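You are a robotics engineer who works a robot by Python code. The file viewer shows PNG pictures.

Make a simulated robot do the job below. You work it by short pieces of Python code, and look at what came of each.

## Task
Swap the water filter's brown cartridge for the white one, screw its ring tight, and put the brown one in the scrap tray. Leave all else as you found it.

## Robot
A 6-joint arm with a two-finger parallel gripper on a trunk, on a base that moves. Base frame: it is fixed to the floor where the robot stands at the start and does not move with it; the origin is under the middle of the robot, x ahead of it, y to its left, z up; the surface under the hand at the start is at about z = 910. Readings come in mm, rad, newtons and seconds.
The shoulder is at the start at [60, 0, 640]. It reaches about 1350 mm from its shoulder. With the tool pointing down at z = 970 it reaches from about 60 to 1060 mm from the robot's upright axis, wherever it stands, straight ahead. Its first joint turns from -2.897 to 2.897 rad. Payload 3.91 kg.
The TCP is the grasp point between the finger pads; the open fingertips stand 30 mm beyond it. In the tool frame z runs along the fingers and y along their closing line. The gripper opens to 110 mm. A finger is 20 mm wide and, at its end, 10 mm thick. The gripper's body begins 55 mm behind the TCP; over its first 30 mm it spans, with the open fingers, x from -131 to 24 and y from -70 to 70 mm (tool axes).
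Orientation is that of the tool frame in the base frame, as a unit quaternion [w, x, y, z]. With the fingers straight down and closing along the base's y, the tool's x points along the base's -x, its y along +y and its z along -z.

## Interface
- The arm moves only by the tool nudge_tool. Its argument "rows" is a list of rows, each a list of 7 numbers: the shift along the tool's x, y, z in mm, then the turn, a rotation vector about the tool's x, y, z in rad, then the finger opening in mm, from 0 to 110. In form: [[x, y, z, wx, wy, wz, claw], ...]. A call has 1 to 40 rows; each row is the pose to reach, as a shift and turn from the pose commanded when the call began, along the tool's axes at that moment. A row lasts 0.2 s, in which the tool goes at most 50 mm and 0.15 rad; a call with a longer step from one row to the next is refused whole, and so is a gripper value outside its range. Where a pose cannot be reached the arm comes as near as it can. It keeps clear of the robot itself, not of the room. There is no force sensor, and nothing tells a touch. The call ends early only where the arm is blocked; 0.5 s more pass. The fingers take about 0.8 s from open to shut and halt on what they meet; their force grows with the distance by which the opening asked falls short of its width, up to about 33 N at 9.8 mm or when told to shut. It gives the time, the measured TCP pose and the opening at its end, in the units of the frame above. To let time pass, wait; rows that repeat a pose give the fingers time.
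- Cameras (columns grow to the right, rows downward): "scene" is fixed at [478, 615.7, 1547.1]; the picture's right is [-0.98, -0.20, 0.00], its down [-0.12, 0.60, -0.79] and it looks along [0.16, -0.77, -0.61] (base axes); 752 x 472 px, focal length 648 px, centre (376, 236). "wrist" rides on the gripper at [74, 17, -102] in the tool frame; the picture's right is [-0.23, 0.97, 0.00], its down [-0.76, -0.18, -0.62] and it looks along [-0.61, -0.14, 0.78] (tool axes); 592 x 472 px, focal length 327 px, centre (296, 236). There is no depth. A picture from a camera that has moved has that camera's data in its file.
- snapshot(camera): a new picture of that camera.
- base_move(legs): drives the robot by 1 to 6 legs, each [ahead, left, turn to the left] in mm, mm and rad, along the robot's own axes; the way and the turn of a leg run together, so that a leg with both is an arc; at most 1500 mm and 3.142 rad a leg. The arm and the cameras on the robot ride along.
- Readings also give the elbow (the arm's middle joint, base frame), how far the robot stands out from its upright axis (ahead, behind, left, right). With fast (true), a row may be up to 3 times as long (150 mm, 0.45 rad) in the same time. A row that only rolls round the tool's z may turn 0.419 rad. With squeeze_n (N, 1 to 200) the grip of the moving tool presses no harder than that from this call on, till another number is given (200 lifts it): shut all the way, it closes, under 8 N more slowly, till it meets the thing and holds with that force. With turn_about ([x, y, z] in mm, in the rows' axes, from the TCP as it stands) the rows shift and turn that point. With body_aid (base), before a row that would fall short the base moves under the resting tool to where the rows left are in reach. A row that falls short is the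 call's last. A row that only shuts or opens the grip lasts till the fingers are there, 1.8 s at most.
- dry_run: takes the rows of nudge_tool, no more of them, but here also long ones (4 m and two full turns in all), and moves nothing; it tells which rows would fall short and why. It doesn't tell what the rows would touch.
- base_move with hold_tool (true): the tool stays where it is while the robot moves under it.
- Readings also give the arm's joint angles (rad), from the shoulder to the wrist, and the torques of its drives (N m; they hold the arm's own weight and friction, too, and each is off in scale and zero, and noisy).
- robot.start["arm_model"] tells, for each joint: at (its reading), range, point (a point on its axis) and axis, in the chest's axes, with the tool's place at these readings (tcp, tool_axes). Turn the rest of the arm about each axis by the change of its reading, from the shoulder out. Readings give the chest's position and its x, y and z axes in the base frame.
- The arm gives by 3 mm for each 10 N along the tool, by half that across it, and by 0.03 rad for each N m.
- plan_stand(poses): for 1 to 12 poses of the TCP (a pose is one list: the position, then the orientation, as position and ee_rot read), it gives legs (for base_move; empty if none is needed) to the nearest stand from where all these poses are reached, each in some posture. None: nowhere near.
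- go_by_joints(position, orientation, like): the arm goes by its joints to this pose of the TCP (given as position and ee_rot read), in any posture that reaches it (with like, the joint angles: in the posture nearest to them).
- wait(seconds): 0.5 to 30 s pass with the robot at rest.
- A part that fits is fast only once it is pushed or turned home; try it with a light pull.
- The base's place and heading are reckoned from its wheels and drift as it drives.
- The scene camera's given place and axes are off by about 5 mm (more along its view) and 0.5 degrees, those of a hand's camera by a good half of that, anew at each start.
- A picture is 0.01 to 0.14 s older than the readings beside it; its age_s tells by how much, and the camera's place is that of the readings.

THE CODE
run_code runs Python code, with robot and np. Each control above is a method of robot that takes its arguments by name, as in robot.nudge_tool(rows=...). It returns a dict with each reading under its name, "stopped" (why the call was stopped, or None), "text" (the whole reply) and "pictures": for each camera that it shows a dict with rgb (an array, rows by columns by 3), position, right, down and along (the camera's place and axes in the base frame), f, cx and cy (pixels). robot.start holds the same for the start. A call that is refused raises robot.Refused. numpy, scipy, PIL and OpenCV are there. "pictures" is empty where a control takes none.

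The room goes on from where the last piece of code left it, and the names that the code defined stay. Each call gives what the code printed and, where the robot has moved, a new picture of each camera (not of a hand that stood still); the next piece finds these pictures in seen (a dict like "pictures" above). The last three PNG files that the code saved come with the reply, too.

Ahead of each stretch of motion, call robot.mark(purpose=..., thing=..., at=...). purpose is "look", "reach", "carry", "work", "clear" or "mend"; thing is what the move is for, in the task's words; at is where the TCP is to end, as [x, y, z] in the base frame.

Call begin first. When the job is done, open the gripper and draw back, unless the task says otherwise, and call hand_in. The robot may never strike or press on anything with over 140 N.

Request:
begin()

```text
The code runs in /workdir/runs/start0.
clock: 0.0
position: [539.1, -92.2, 1154.6]
ee_rot: [-0.001, 0.0, 1.0, 0.0]
gripper_width: 110.2
joint angles: [0.19, -0.161, 0.0, 1.58, 0.0, 1.721, -0.19]
joint torques: [-1.08, -15.83, 0.36, -21.1, 0.08, 0.01, -0.15]
elbow: [10.4, 8.9, 1234.0]
robot x, y, heading: [3.3, -5.5, 0.001]
stands out: [672.0, 305.0, 305.0, 305.0]
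chest position: [62.5, -1.4, 640.3]
chest axes: [[1.0, 0.0, -0.0022], [0.0, 1.0, 0.0002], [0.0022, -0.0002, 1.0]]
at 0 s; pictures: scene, wrist
```

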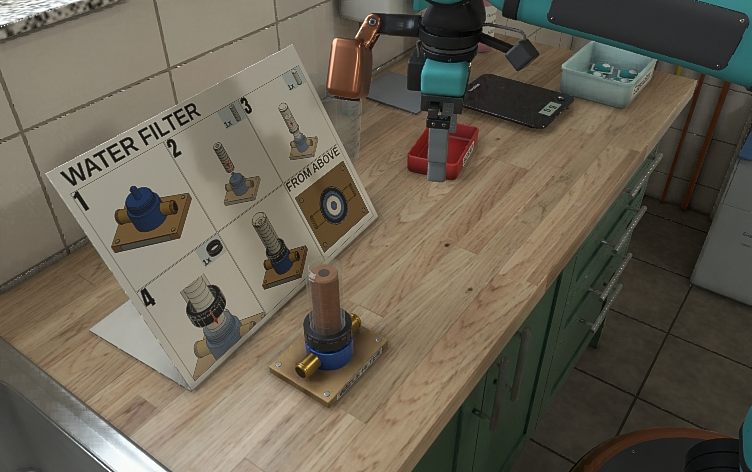

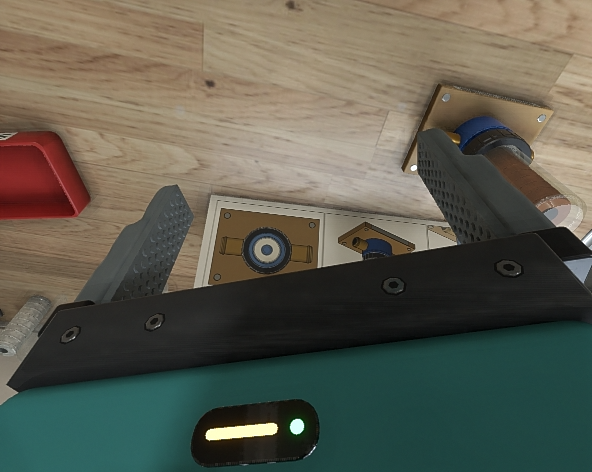

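```python
from PIL import Image
import cv2
print(robot.start.keys())
print(robot.start['text'])
print(robot.start['arm_model'])
P=robot.start['pictures']
for k,v in P.items():
    print(k,{a:b for a,b in v.items() if a!='rgb'})
sc=P['scene']['rgb']; wr=P['wrist']['rgb']
def crop(img,x0,y0,x1,y1,s,name):
    c=Image.fromarray(img[y0:y1,x0:x1]).resize((int((x1-x0)*s),int((y1-y0)*s)),Image.LANCZOS); c.save(name)
crop(sc,30,30,400,410,3.2,'a.png')
crop(sc,250,240,410,420,6,'b.png')
crop(sc,300,0,700,200,3.5,'c.png')
```

```text
dict_keys(['stopped', 'text', 'clock', 'position', 'ee_rot', 'gripper_width', 'joint angles', 'joint torques', 'elbow', 'robot x, y, heading', 'stands out', 'chest position', 'chest axes', 'pictures', 'arm_model'])
clock: 0.0
position: [539.1, -92.2, 1154.6]
ee_rot: [-0.001, 0.0, 1.0, 0.0]
gripper_width: 110.2
joint angles: [0.19, -0.161, 0.0, 1.58, 0.0, 1.721, -0.19]
joint torques: [-1.08, -15.83, 0.36, -21.1, 0.08, 0.01, -0.15]
elbow: [10.4, 8.9, 1234.0]
robot x, y, heading: [3.3, -5.5, 0.001]
stands out: [672.0, 305.0, 305.0, 305.0]
chest position: [62.5, -1.4, 640.3]
chest axes: [[1.0, 0.0, -0.0022], [0.0, 1.0, 0.0002], [0.0022, -0.0002, 1.0]]
{'at': [0.18972, -0.16092, 0.0, 1.57987, 0.00017, 1.72142, -0.18954], 'range': [[-2.86234, 2.86234], [-1.46608, 2.05949], [0.0, 0.0], [0.03491, 2.56563], [-2.86234, 2.86234], [-2.00713, 2.00713], [-3.00197, 3.00197]], 'point': [[-1.1, 0.1, -149.3], [-1.4, 0.1, 0.7], [-29.8, 5.6, 176.1], [-51.2, 9.6, 593.1], [111.8, -21.7, 665.7], [472.9, -91.0, 722.8], [473.1, -91.0, 652.8]], 'axis': [[0.0022, -0.0002, -1.0], [0.1885, 0.9821, 0.0002], [0.0, 0.0, 0.0], [0.1885, 0.9821, 0.0002], [0.9704, -0.1863, 0.1535], [0.1885, 0.9821, 0.0004], [0.0034, -0.0003, -1.0]], 'slides': [False, False, False, False, False, False,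 False], 'tcp': [473.6, -91.1, 517.8], 'tool_axes': [[-1.0, 0.0, -0.0034], [0.0, 1.0, -0.0003], [0.0034, -0.0003, -1.0]]}
scene {'position': array([ 478. ,  615.7, 1547.1]), 'right': array([-0.9803, -0.1977,  0.    ]), 'down': array([-0.1214,  0.6017, -0.7895]), 'along': array([ 0.1561, -0.7739, -0.6138]), 'f': 648.4, 'cx': 376.0, 'cy': 236.0, 'age_s': 0.043}
wrist {'position': array([ 464.7,  -75.7, 1257.8]), 'right': array([2.263e-01, 9.740e-01, 2.000e-04]), 'down': array([ 0.7619, -0.1771,  0.623 ]), 'along': array([ 0.6069, -0.141 , -0.7822]), 'f': 327.4, 'cx': 296.0, 'cy': 236.0, 'age_s': 0.021}
at 0 s; pictures: a.png, b.png, c.png
```

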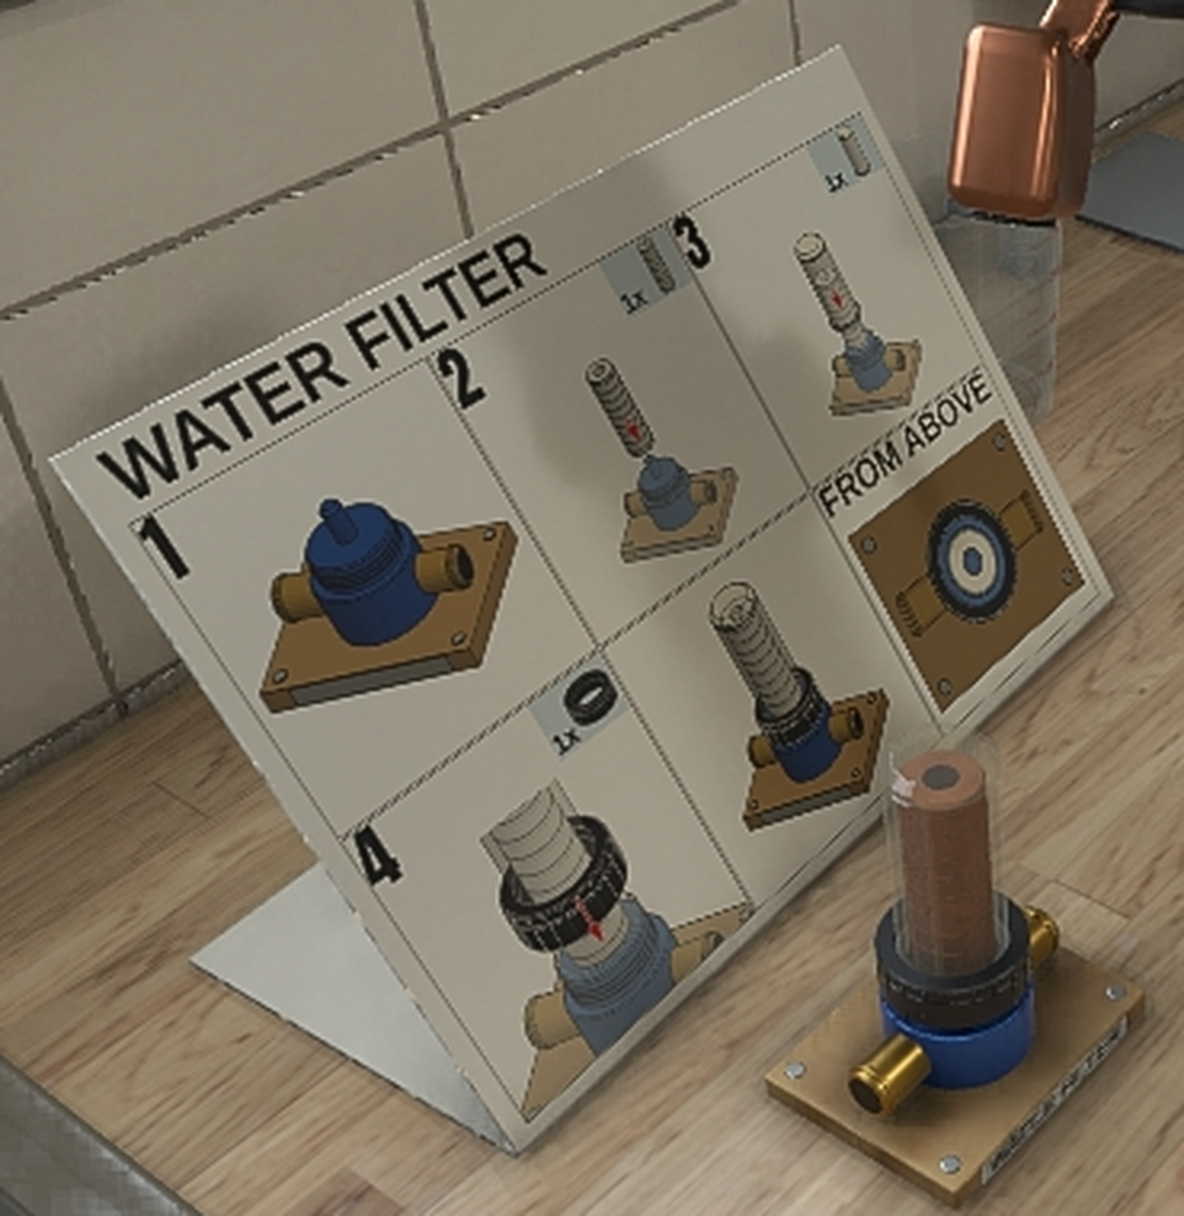

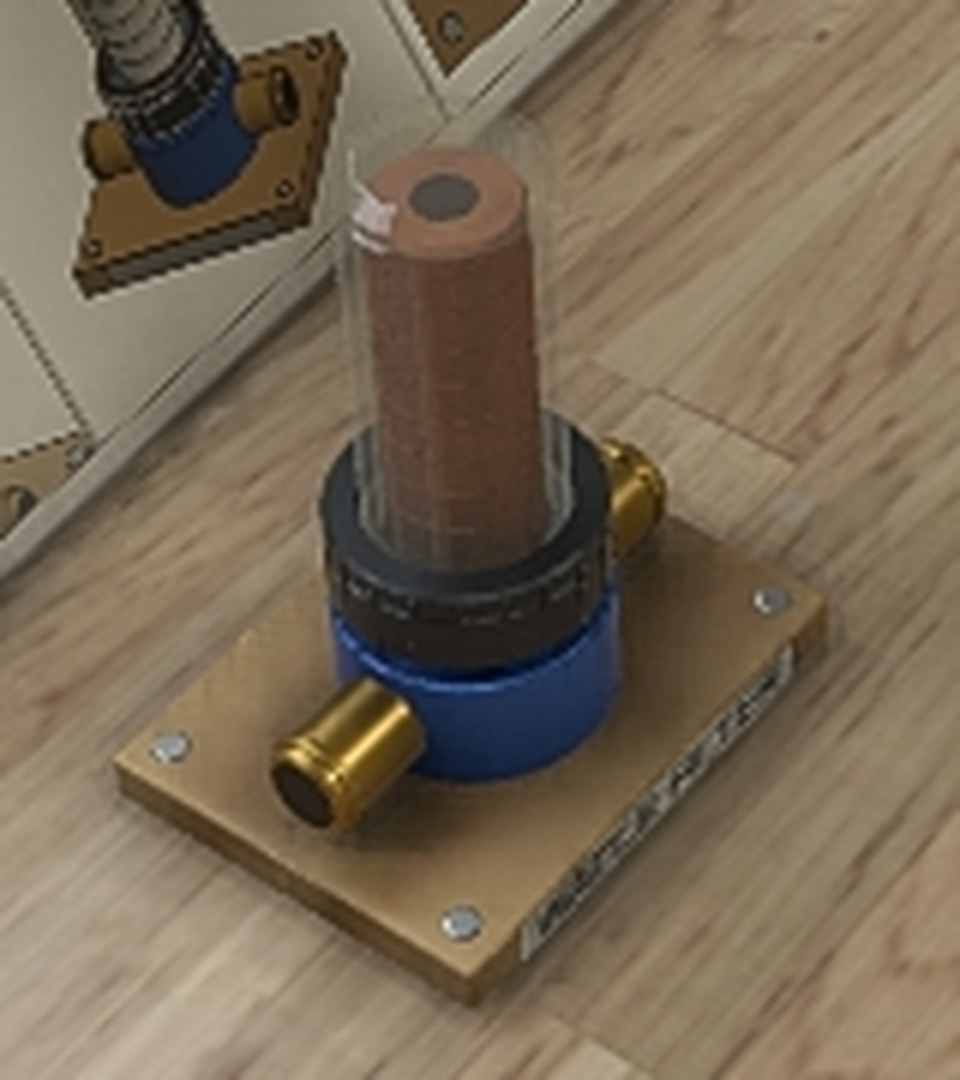

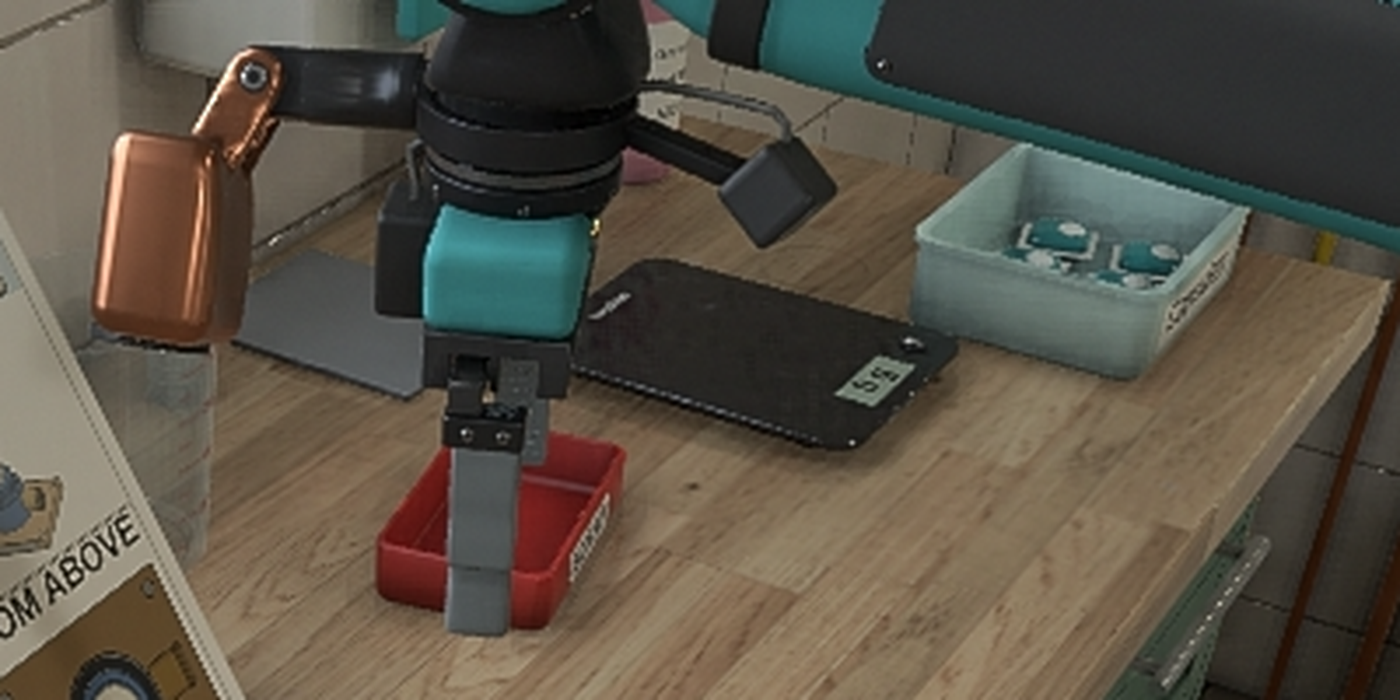

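```python
crop(wr,380,60,592,270,5,'a.png')
crop(wr,0,100,200,400,4,'b.png')
crop(wr,180,170,480,310,4,'c.png')
def ray(c,u,v):
    d=np.array(c['along'])+np.array(c['right'])*(u-c['cx'])/c['f']+np.array(c['down'])*(v-c['cy'])/c['f']
    return np.array(c['position'],float),d/np.linalg.norm(d)
def onz(c,u,v,z):
    o,d=ray(c,u,v); return o+d*(z-o[2])/d[2]
def proj(c,p):
    q=np.array(p,float)-c['position']; z=q@c['along']
    return np.stack([c['cx']+c['f']*(q@c['right'])/z,c['cy']+c['f']*(q@c['down'])/z],-1)
def tri(obs):
    A=np.zeros((3,3));b=np.zeros(3)
    for c,u,v in obs:
        o,d=ray(c,u,v);M=np.eye(3)-np.outer(d,d);A+=M;b+=M@o
    p=np.linalg.solve(A,b)
    return p,[np.round(proj(c,p)-[u,v],1) for c,u,v in obs]
S0=P['scene'];W0=P['wrist']
for n,(u,v) in dict(c1=(269,370),c2=(329,407),c3=(388,344),board1=(191,390),board2=(378,217),boardback=(89,330),tray1=(409,172),tray2=(456,180),edge1=(690,103),edge2=(412,472)).items():
    print(n,onz(S0,u,v,910))
print(tri([(S0,323.7,272.8),(W0,562,214)]))
```

```text
c1 [718.07836254 109.82614768 910.        ]
c2 [629.24459889 149.98384341 910.        ]
c3 [578.64376575  36.69772253 910.        ]
board1 [801.56478244 158.86483096 910.        ]
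board2 [ 646.94723593 -238.71486163  910.        ]
boardback [978.76035293  91.53440344 910.        ]
tray1 [ 618.51727254 -386.96291544  910.        ]
tray2 [ 531.28672354 -377.1270452   910.        ]
edge1 [  63.85697698 -784.47380612  910.        ]
edge2 [518.64160144 215.63812976 910.        ]
(array([ 644.3692059 ,   83.07786803, 1060.80333341]), [array([1.4, 1.3]), array([-0.4,  3. ])])
at 0 s; pictures: a.png, b.png, c.png
```

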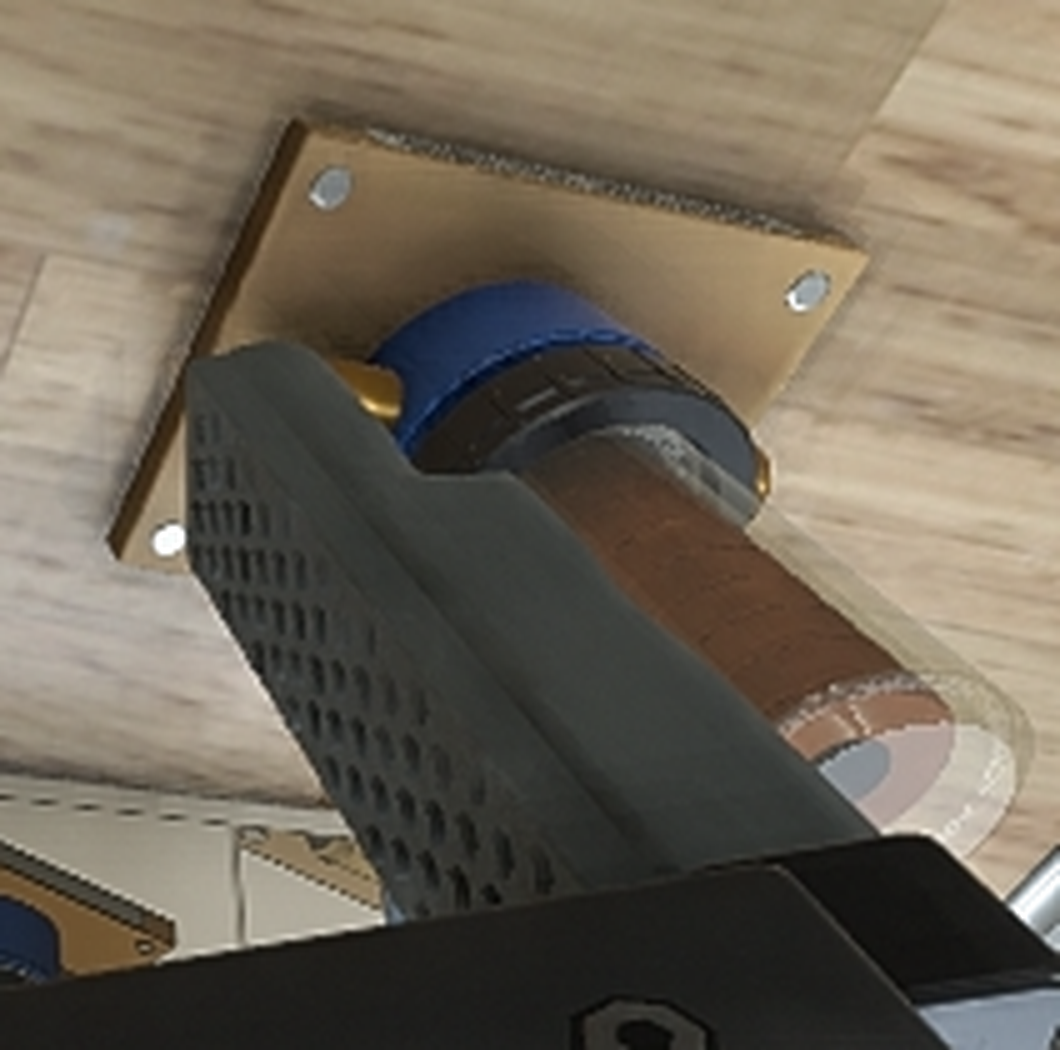

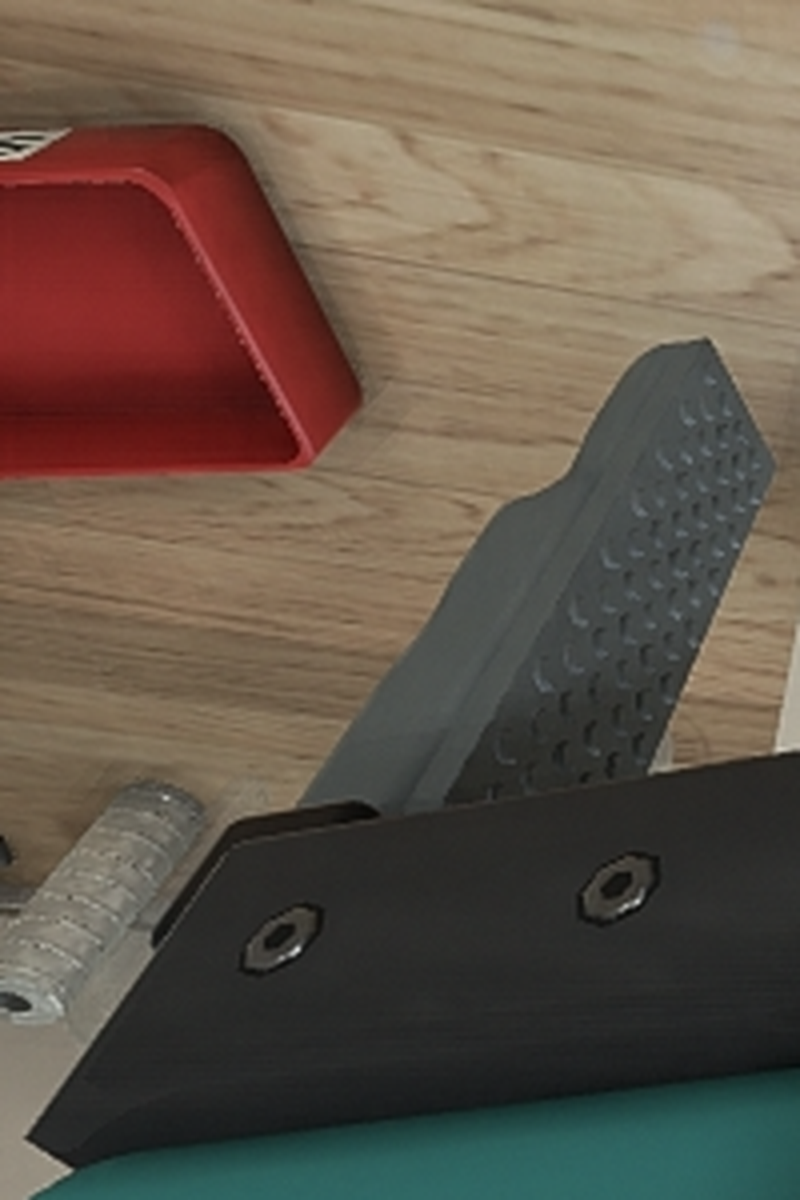

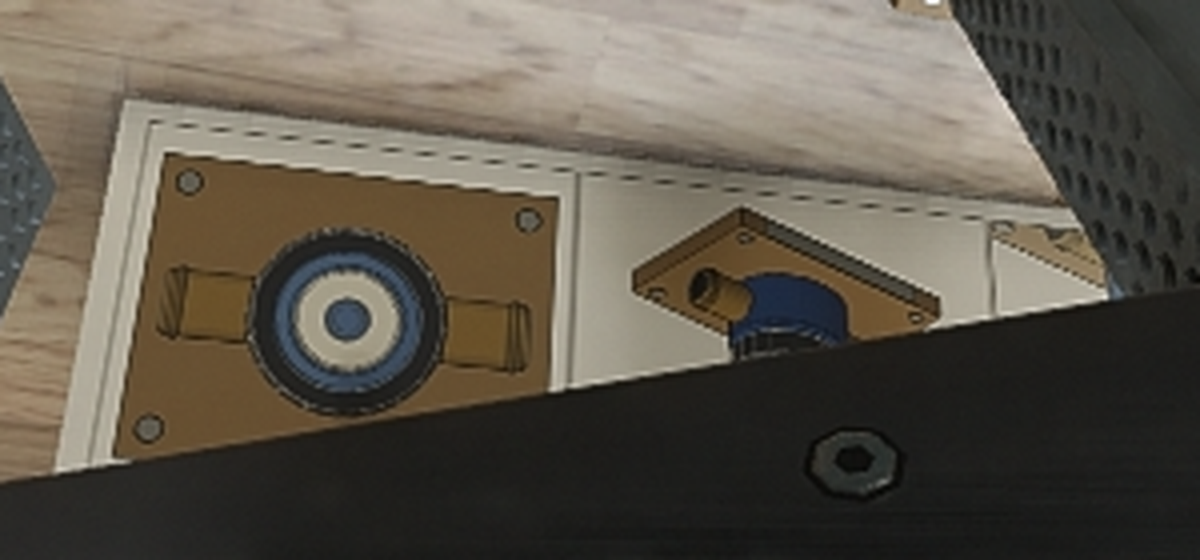

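```python
def avg(cam,n=8):
    L=[robot.snapshot(camera=cam)['pictures'][cam] for i in range(n)]
    c=dict(L[-1]); c['rgb']=np.clip(np.mean([l['rgb'].astype(float) for l in L],0)+.5,0,255).astype(np.uint8); return c
S0=avg('scene');W0=avg('wrist')
print({a:b for a,b in W0.items() if a!='rgb'})
from PIL import ImageDraw
def gcrop(c,x0,y0,x1,y1,s,name,curves=(),step=10,gamma=1.0,grid=True):
    img=c['rgb'] if isinstance(c,dict) else c
    im=(255*(img/255.)**gamma).astype(np.uint8)
    im=Image.fromarray(im).crop((x0,y0,x1,y1)).resize((int((x1-x0)*s),int((y1-y0)*s)),Image.BICUBIC)
    d=ImageDraw.Draw(im)
    if grid:
        for x in range((x0//step+1)*step,x1,step):
            d.line([((x-x0)*s,0),((x-x0)*s,8)],fill=(255,255,0)); d.text(((x-x0)*s+2,8),str(x),fill=(255,255,0))
        for y in range((y0//step+1)*step,y1,step):
            d.line([(0,(y-y0)*s),(8,(y-y0)*s)],fill=(255,255,0)); d.text((10,(y-y0)*s-4),str(y),fill=(255,255,0))
    for pts,col in curves:
        uv=np.atleast_2d(proj(c,pts))
        xy=[((u-x0)*s,(v-y0)*s) for u,v in uv]
        for x,y in xy: d.ellipse([x-1,y-1,x+1,y+1],fill=col)
    im.save(name)
def circ(x,y,z,r,n=60):
    a=np.linspace(0,2*np.pi,n,endpoint=False); return np.stack([x+r*np.cos(a),y+r*np.sin(a),z+0*a],1)
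gcrop(S0,260,250,400,415,8,'a.png',gamma=0.7)
gcrop(W0,395,75,592,245,7,'b.png',gamma=0.7)
```

```text
{'position': array([ 464.7,  -75.7, 1257.8]), 'right': array([2.263e-01, 9.740e-01, 2.000e-04]), 'down': array([ 0.7619, -0.1771,  0.623 ]), 'along': array([ 0.6069, -0.141 , -0.7822]), 'f': 327.4, 'cx': 296.0, 'cy': 236.0, 'age_s': 0.021}
at 0 s; pictures: a.png, b.png
```

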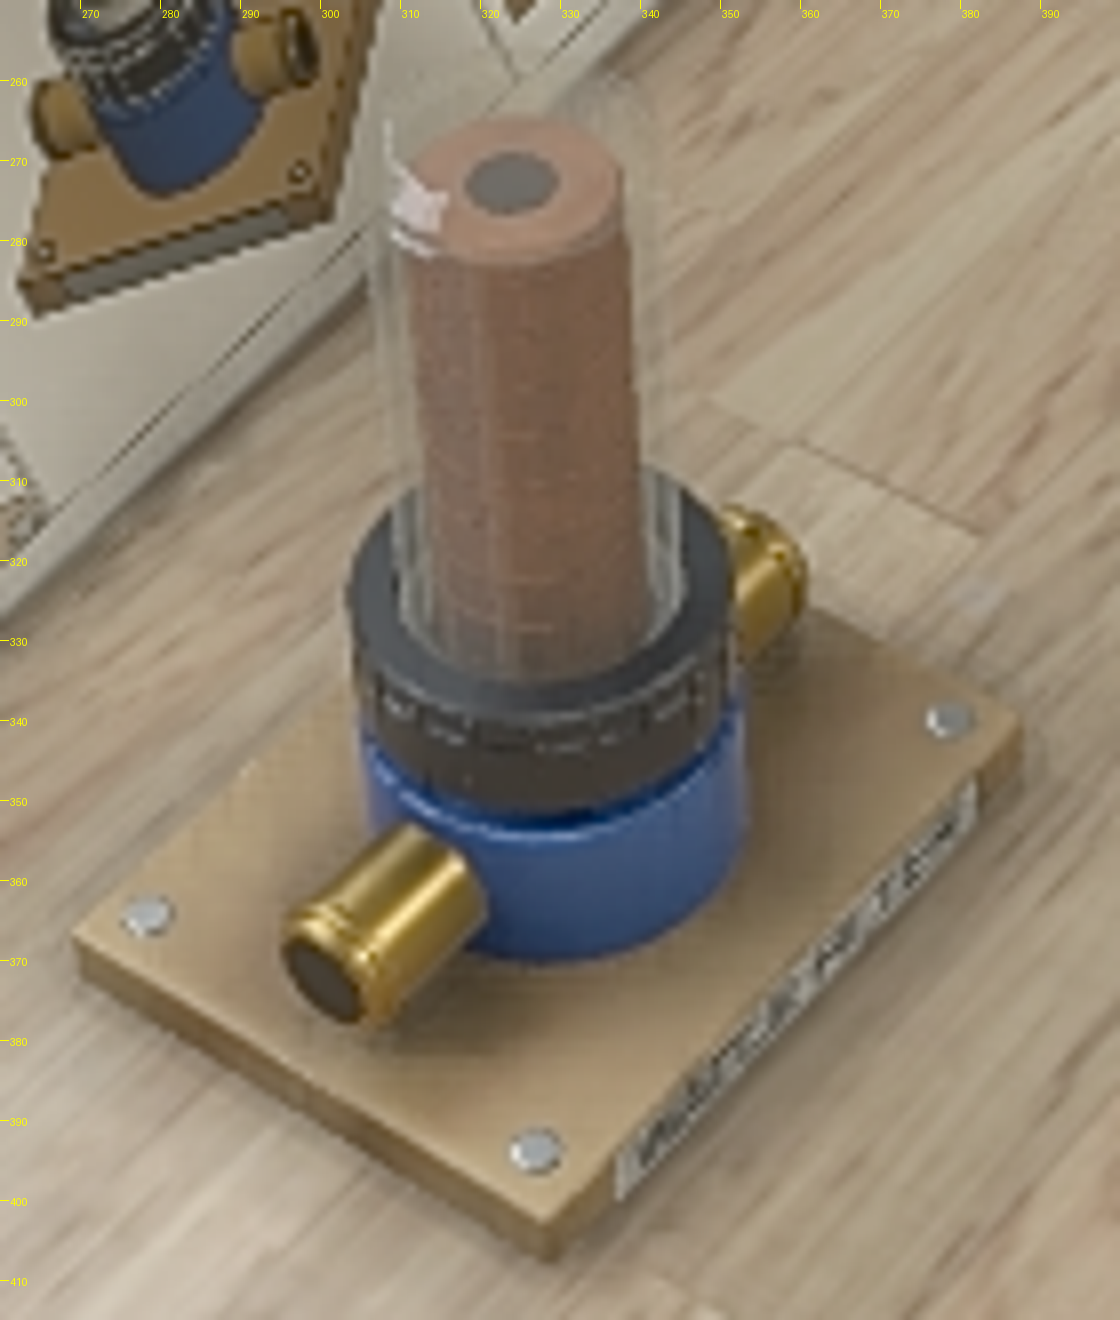

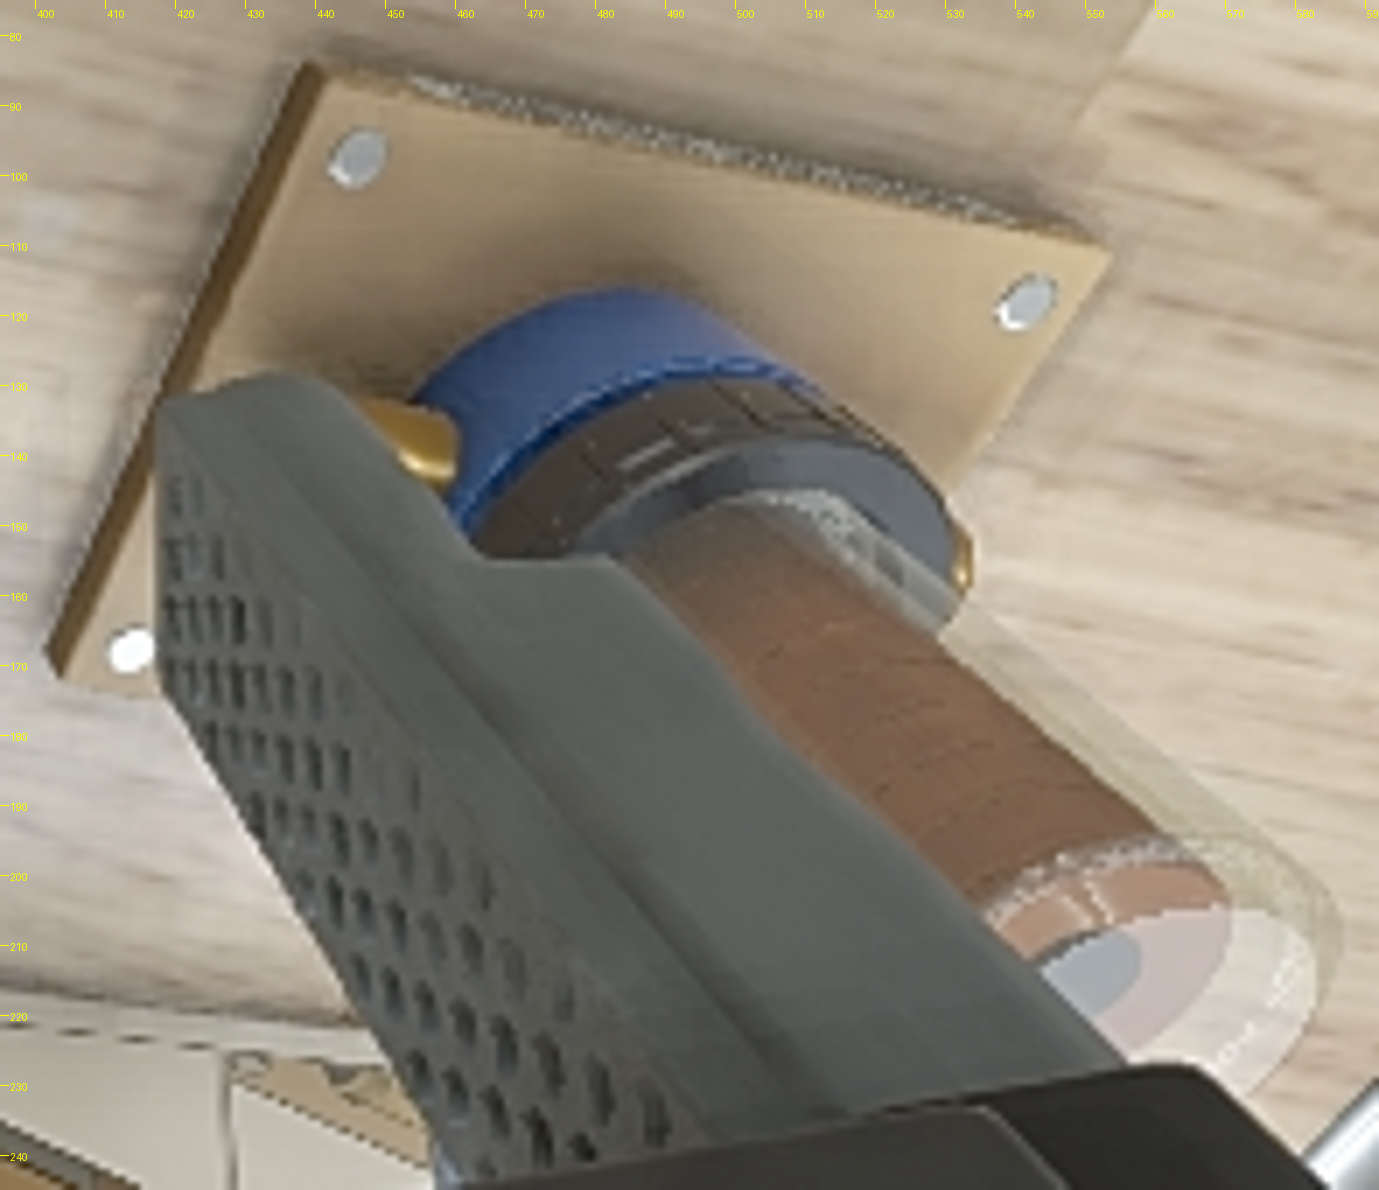

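```python
pts={'B':[(S0,327,393.8),(W0,541.5,118)],'C':[(S0,378.6,339.8),(W0,446,97.5)],'top':[(S0,323.8,272.8),(W0,549.5,214.5)],
'cornB':[(S0,328,403),(W0,553.8,111.5)],'cornC':[(S0,387.7,339.5),(W0,441.5,86)],'boardR':[(S0,378,217),(W0,211,195)],'spot':[(S0,382,324.5),(W0,402,106)]}
for k,v in pts.items(): print(k,*tri(v))
for z in (918,921,924):
    A=onz(S0,278.3,364.3,z);B=onz(S0,327,393.8,z);C=onz(S0,378.6,339.8,z)
    B2=onz(W0,541.5,118,z);C2=onz(W0,446,97.5,z);D2=onz(W0,413.7,167.8,z)
    print(z,(A+C)/2,np.linalg.norm(A-B),np.linalg.norm(B-C),(B2+D2)/2,np.linalg.norm(C2-D2),np.linalg.norm(B2-C2))
gcrop(S0,400,60,490,190,8,'a.png',gamma=0.7,curves=[(np.array([[539.1+dx,-92.2+s*dy,1124.6] for dx in(-10,10) for s in (-1,1) for dy in (55,65)]),(255,0,0))])
gcrop(W0,0,170,220,400,5,'b.png',gamma=0.7,curves=[(np.array([[539.1+dx,-92.2+s*dy,1124.6+dz] for dx in(-10,10) for s in (-1,1) for dy in (55,65) for dz in (0,30)]),(255,0,0))])
gcrop(S0,300,10,420,180,6,'c.png',gamma=0.7)
```

```text
B [632.58278654 141.65874637 922.91907482] [array([0.6, 0.3]), array([-0.2,  0.9])]
C [589.04702888  45.42390294 924.58893365] [array([0.4, 0.2]), array([-0.1,  0.7])]
top [ 646.28977504   77.64897412 1056.21044506] [array([1.1, 1. ]), array([-0.4,  2.4])]
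cornB [628.70283486 153.19120578 921.43793439] [array([0.3, 0.2]), array([-0.1,  0.5])]
cornC [577.74592093  41.21667984 923.10912342] [array([0.4, 0.2]), array([-0.1,  0.8])]
boardR [ 642.59292123 -221.2401863   922.20611929] [array([0.5, 0.5]), array([-0.,  1.])]
spot [591.99698128   6.24867506 912.76435721] [array([0.4, 0.2]), array([-0.1,  0.7])]
918 [648.6993833   72.08969659 918.        ] 78.98501760445154 107.73863511052264 [648.09117568  80.39022081 918.        ] 77.95406167601305 106.18233116147844
921 [647.88536621  74.68202041 921.        ] 78.60836039126865 107.22486002654313 [646.47206583  79.01214352 921.        ] 77.2658268760483 105.24487679572084
924 [647.07134912  77.27434422 924.        ] 78.23170317808577 106.71108494256356 [644.85295598  77.63406624 924.        ] 76.5775920760834 104.30742242996327
at 0 s; pictures: a.png, b.png, c.png
```

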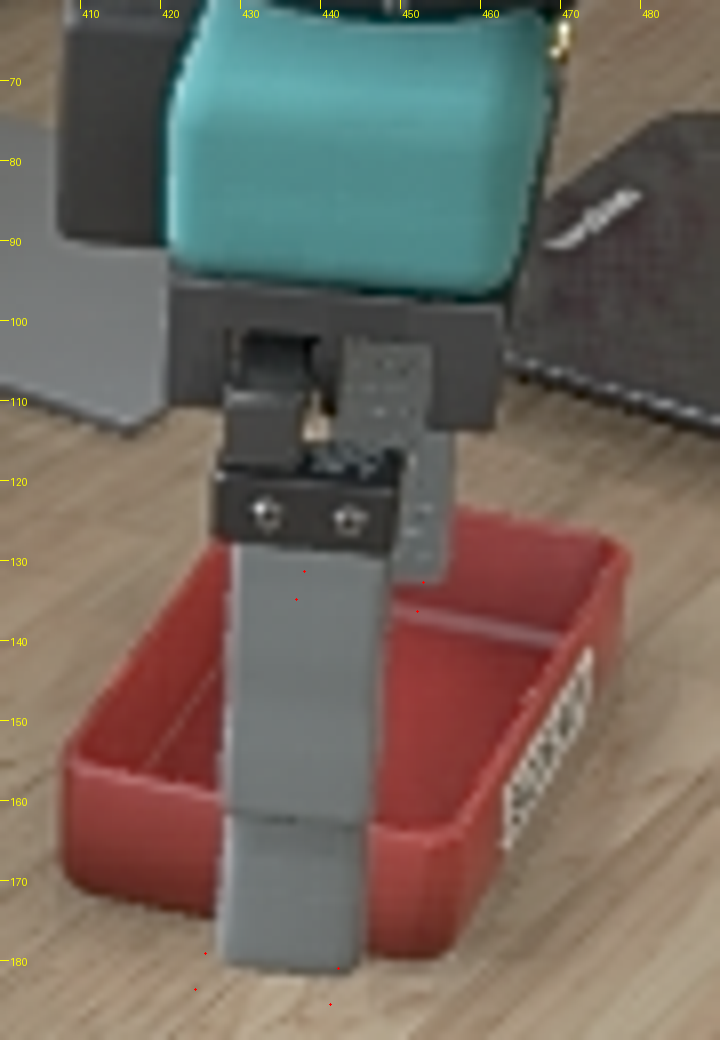

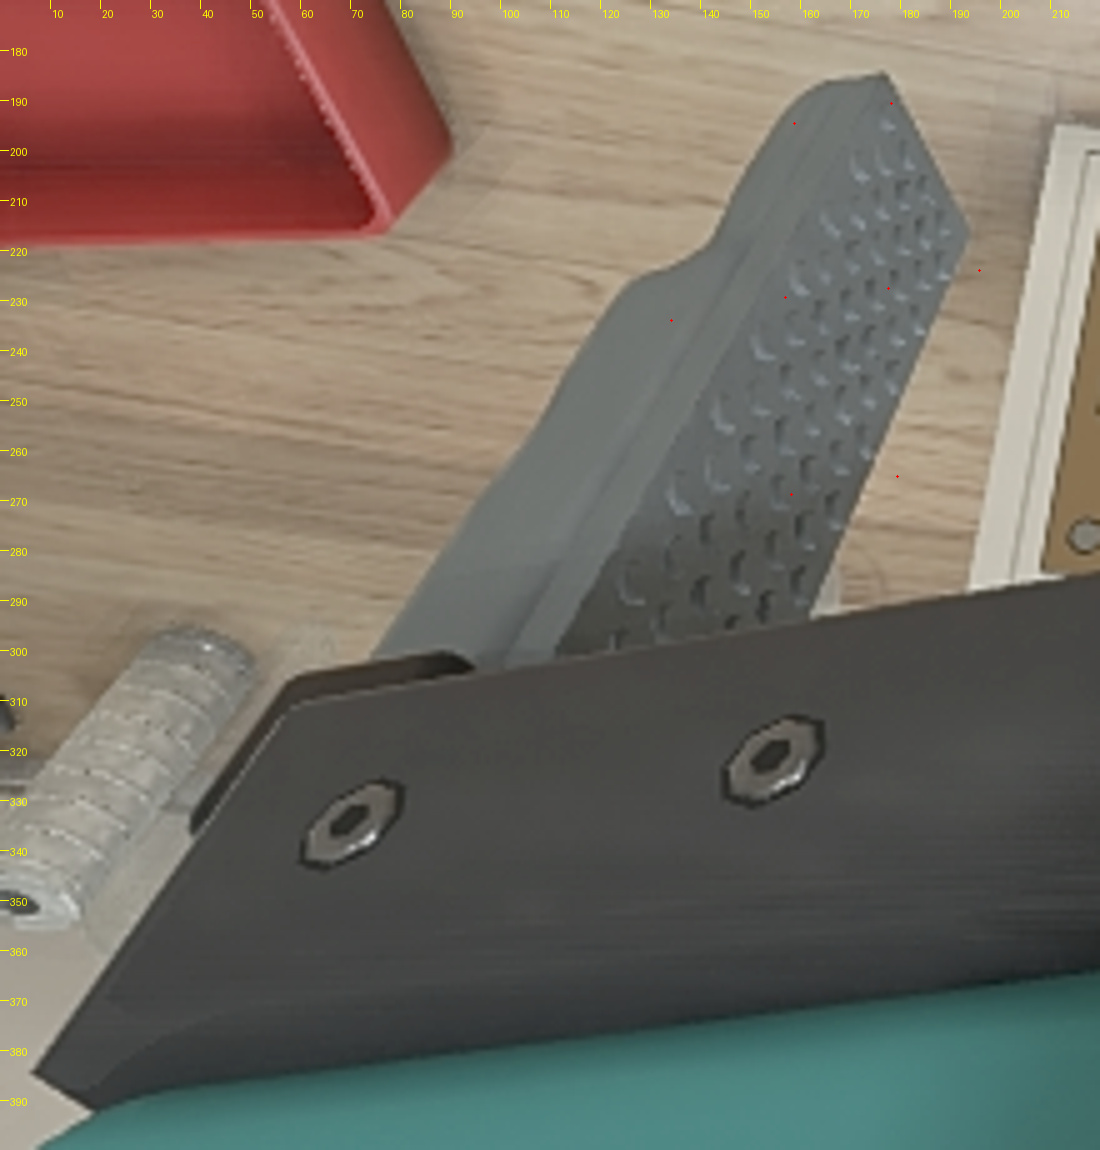

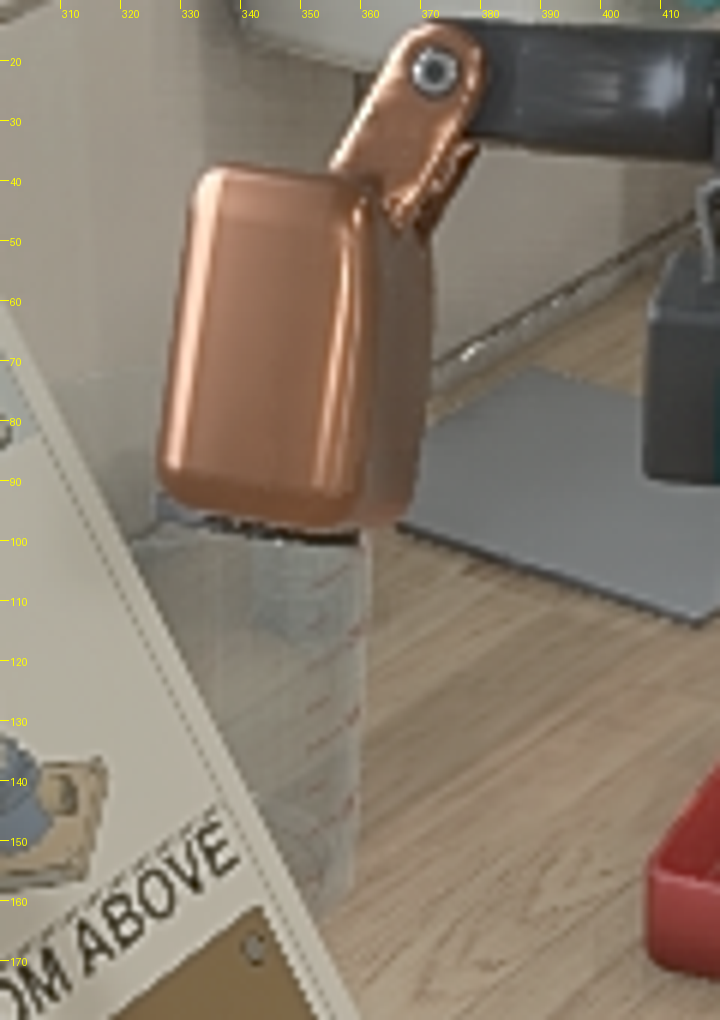

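```python
ax=(647.0,76.0)
for z in (910,922,950,955,960,975,980,1056,1065): print(z,proj(S0,[ax[0],ax[1],z]),proj(W0,[645.5,78.5,z]))
cs=[(circ(*ax,922,29),(255,0,0)),(circ(*ax,948,29),(255,0,0)),(circ(*ax,955,28),(0,255,0)),(circ(*ax,976,28),(0,255,0)),(circ(*ax,1056,15),(255,255,0)),(circ(*ax,1064,19.5),(0,255,255))]
gcrop(S0,260,250,400,415,8,'a.png',gamma=0.7,curves=cs)
ax=(645.5,78.5)
cs=[(circ(*ax,922,29),(255,0,0)),(circ(*ax,948,29),(255,0,0)),(circ(*ax,955,28),(0,255,0)),(circ(*ax,976,28),(0,255,0)),(circ(*ax,1056,15),(255,255,0)),(circ(*ax,1064,19.5),(0,255,255))]
gcrop(W0,395,75,592,245,7,'b.png',gamma=0.7,curves=cs)
print('white',onz(W0,40,303,910),onz(W0,2,350,1010),onz(S0,349,111,910))
print('jug',onz(S0,340,158,910),onz(S0,358,155,910))
```

```text
910 [330.21249665 358.47088258] [469.72024499 139.3928762 ]
922 [329.80505955 352.13934969] [474.37275434 143.78716604]
950 [328.82557635 336.91827586] [486.26180074 155.01635698]
955 [328.64628115 334.13204598] [488.55354948 157.18091109]
960 [328.46561787 331.32455613] [490.90115579 159.3982226 ]
975 [327.91526109 322.77206523] [498.30031653 166.38672159]
980 [327.72896582 319.8770549 ] [500.89309265 168.83559571]
1056 [324.70842893 272.93820504] [550.46041379 215.65187472]
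1065 [324.32551371 266.98773975] [557.96455394 222.73952664]
white [ 775.85664412 -574.31533402  910.        ] [ 757.86849297 -547.8097336  1010.        ] [ 782.09261843 -601.17708776  910.        ]
jug [ 754.45336607 -410.02535409  910.        ] [ 723.45372022 -427.5282622   910.        ]
at 0 s; pictures: a.png, b.png
```

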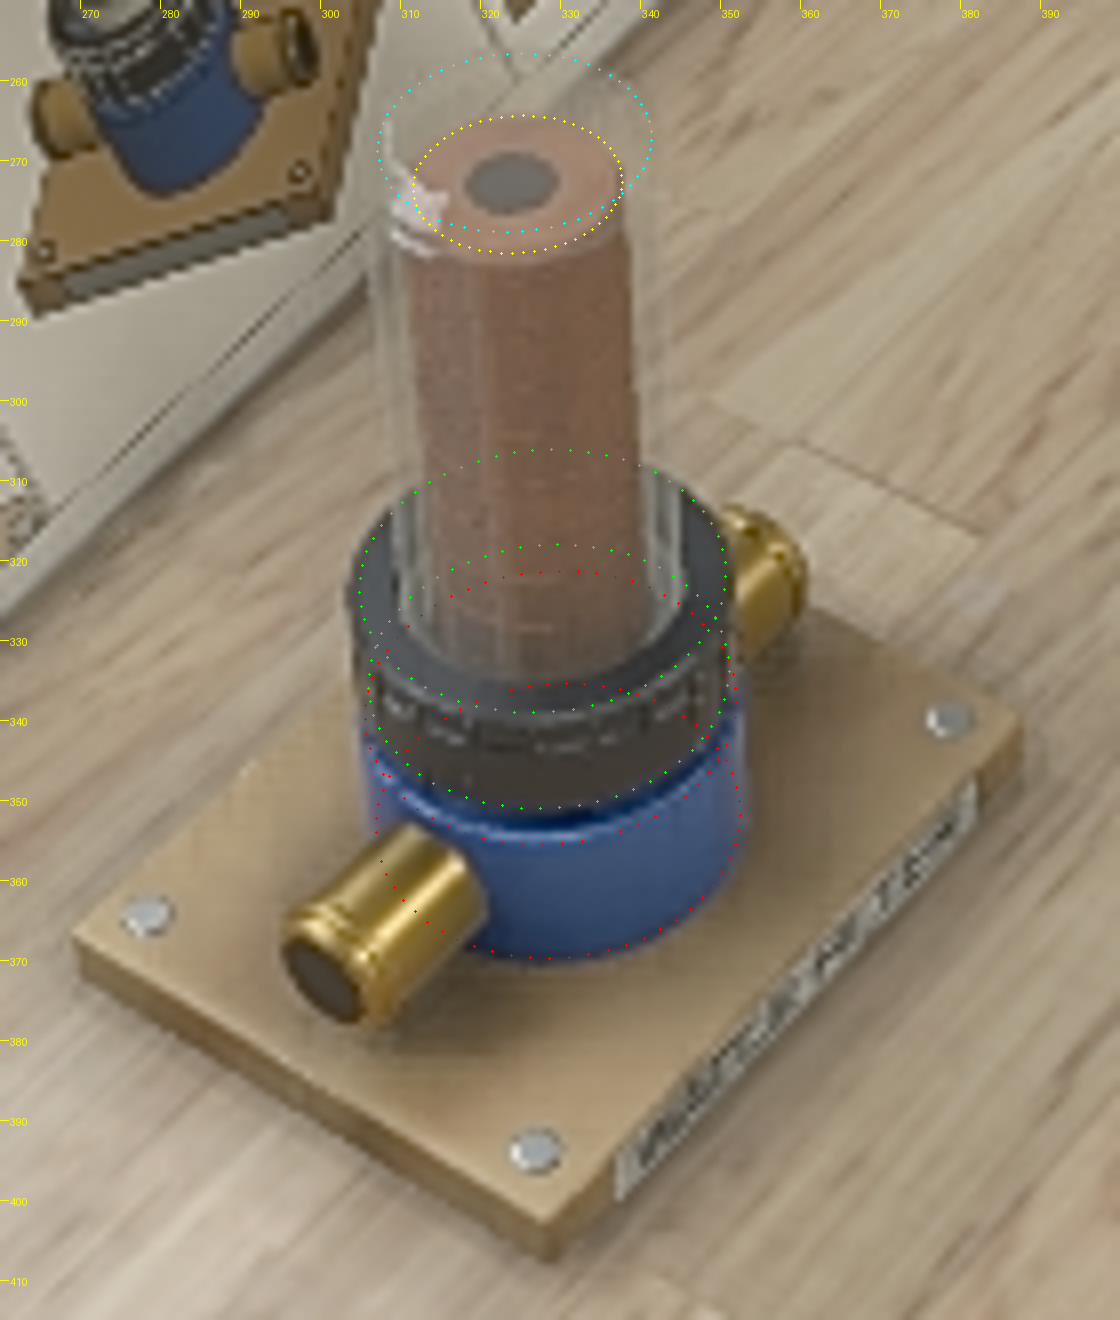

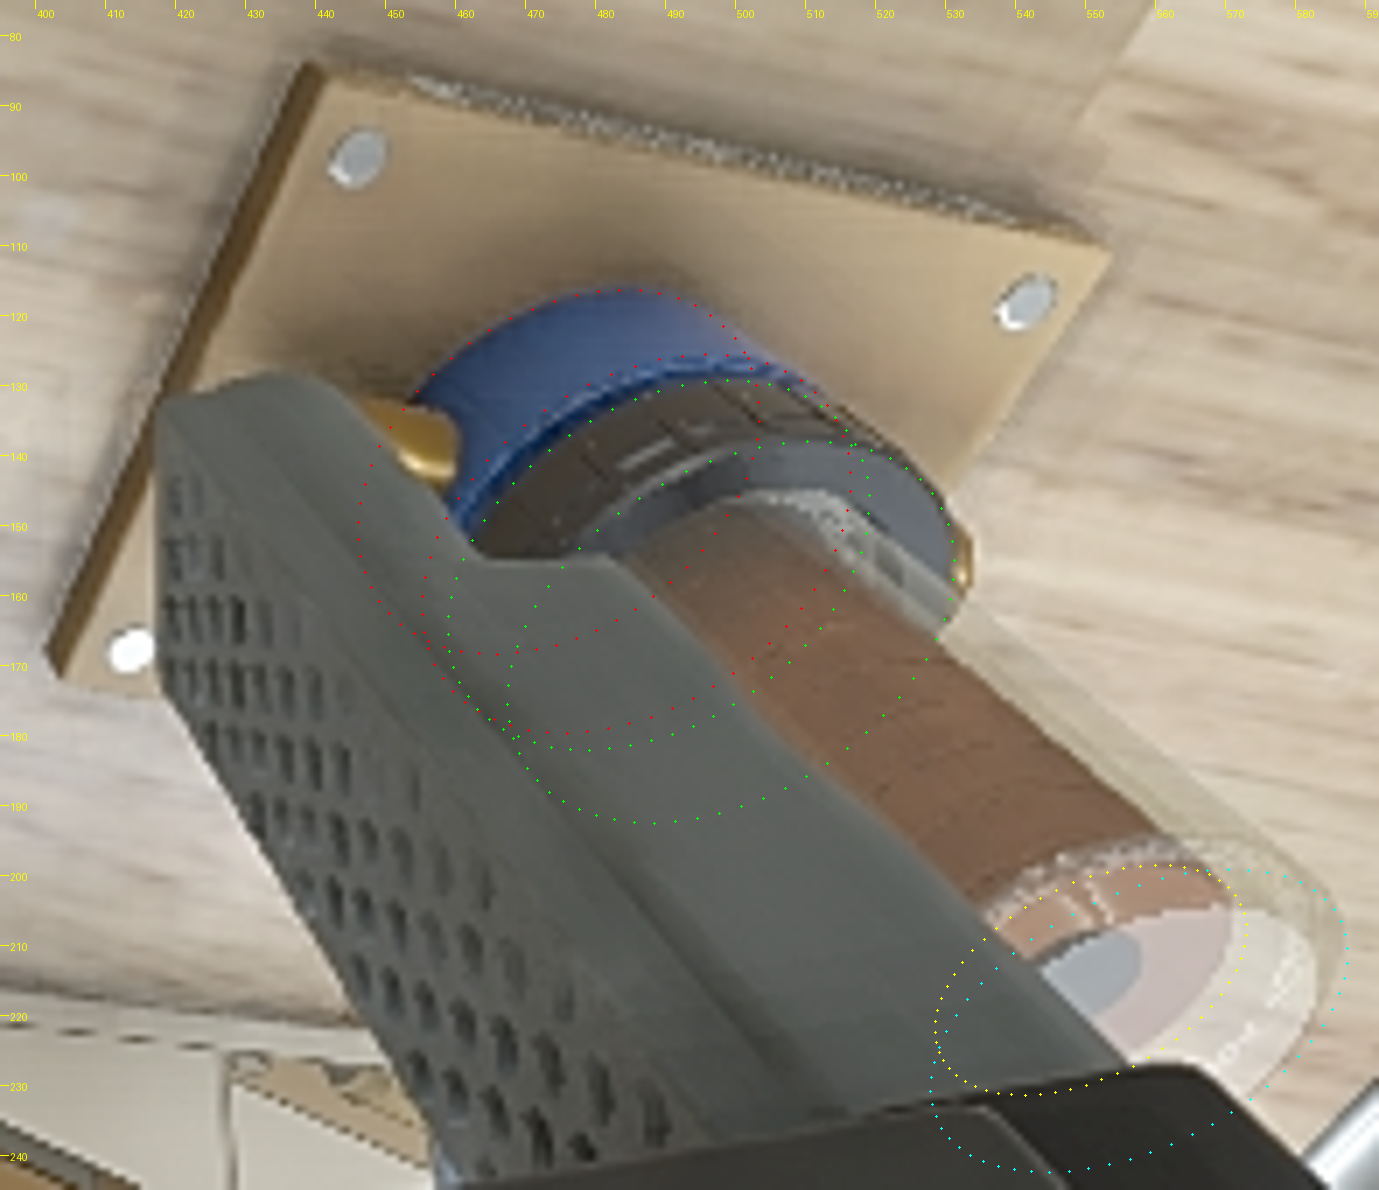

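```python
from scipy.spatial.transform import Rotation as Rot, Slerp
def onplane(c,u,v,p0,n):
    o,d=ray(c,u,v); return o+d*((np.array(p0)-o)@n)/(d@n)
b1=onz(S0,191,390,912);b2=onz(S0,378,217,912);e=(b1-b2)/np.linalg.norm(b1-b2)
t1=onplane(S0,46,173,b1,e);t2=onplane(S0,293,44,b2,e)
print(b1,b2,e,t1,t2,np.linalg.norm(t1-b1),np.linalg.norm(t2-b2))
print('wall',onz(S0,373,72,910),onz(S0,415,46,910),onz(S0,0,293,910),onz(S0,80,243,910))
def pose(r):
    q=r['ee_rot']; return np.array(r['position'],float),Rot.from_quat([q[1],q[2],q[3],q[0]]).as_matrix()
p0,R0=pose(robot.start)
def totool(p): return R0.T@(p-p0)
for n,(u,v) in dict(a=(58,311),b=(534,233),c=(7,384)).items():
    print(n,totool(onplane(W0,u,v,p0+R0[:,0]*24,R0[:,0])))
for y in (20,30,40):
  print(y,[np.round(totool(onplane(S0,u,v,p0+R0[:,1]*y,R0[:,1]))) for (u,v) in [(327,92),(360,96),(333,39),(362,42),(407.5,89),(421,90)]])
for y in (50,60,70):
  print(y,[np.round(totool(onplane(S0,u,v,p0+R0[:,1]*y,R0[:,1]))) for (u,v) in [(421,110),(462,113.5),(421,94),(463,97),(427,128),(449,129)]])
print([np.round(totool(onplane(S0,u,v,p0+R0[:,1]*17,R0[:,1]))) for (u,v) in [(519,71),(539,54),(505,55),(527,40)]])
gcrop(S0,310,0,560,200,5,'a.png',gamma=0.7)
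```

```text
[800.54903992 160.29893917 912.        ] [ 646.41687261 -236.03266147  912.        ] [0.36245282 0.93200212 0.        ] [ 943.73590945  104.61399632 1171.96968031] [ 788.79770285 -291.40413806 1175.14329214] 301.97272583433227 304.27404331565424
wall [ 772.37379056 -807.65566323  910.        ] [ 699.07233004 -986.99961829  910.        ] [1143.71815125   50.25713934  910.        ] [1094.60588066  -77.53106715  910.        ]
a [ 24.         -56.32325969 -50.79206542]
b [ 24.          54.06903643 -51.10798559]
c [ 24.         -56.18054332 -69.47869913]
20 [array([-137.,   20.,  -55.]), array([-97.,  20., -53.]), array([-127.,   20., -120.]), array([ -93.,   20., -119.]), array([-40.,  20., -67.]), array([-25.,  20., -68.])]
30 [array([-134.,   30.,  -60.]), array([-95.,  30., -58.]), array([-124.,   30., -124.]), array([ -91.,   30., -123.]), array([-39.,  30., -72.]), array([-24.,  30., -72.])]
40 [array([-131.,   40.,  -65.]), array([-92.,  40., -63.]), array([-121.,   40., -128.]), array([ -89.,   40., -127.]), array([-37.,  40., -77.]), array([-22.,  40., -77.])]
50 [array([-20.,  50., -58.]), array([ 26.,  50., -58.]), array([-21.,  50., -77.]), array([ 25.,  50., -78.]), array([-12.,  50., -36.]), array([ 13.,  50., -37.])]
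60 [array([-19.,  60., -63.]), array([ 26.,  60., -63.]), array([-20.,  60., -82.]), array([ 26.,  60., -83.]), array([-11.,  60., -41.]), array([ 14.,  60., -43.])]
70 [array([-18.,  70., -68.]), array([ 27.,  70., -68.]), array([-18.,  70., -87.]), array([ 27.,  70., -87.]), array([-10.,  70., -47.]), array([ 14.,  70., -48.])]
[array([ 82.,  17., -98.]), array([ 101.,   17., -119.]), array([  65.,   17., -115.]), array([  86.,   17., -134.])]
at 0 s; pictures: a.png
```

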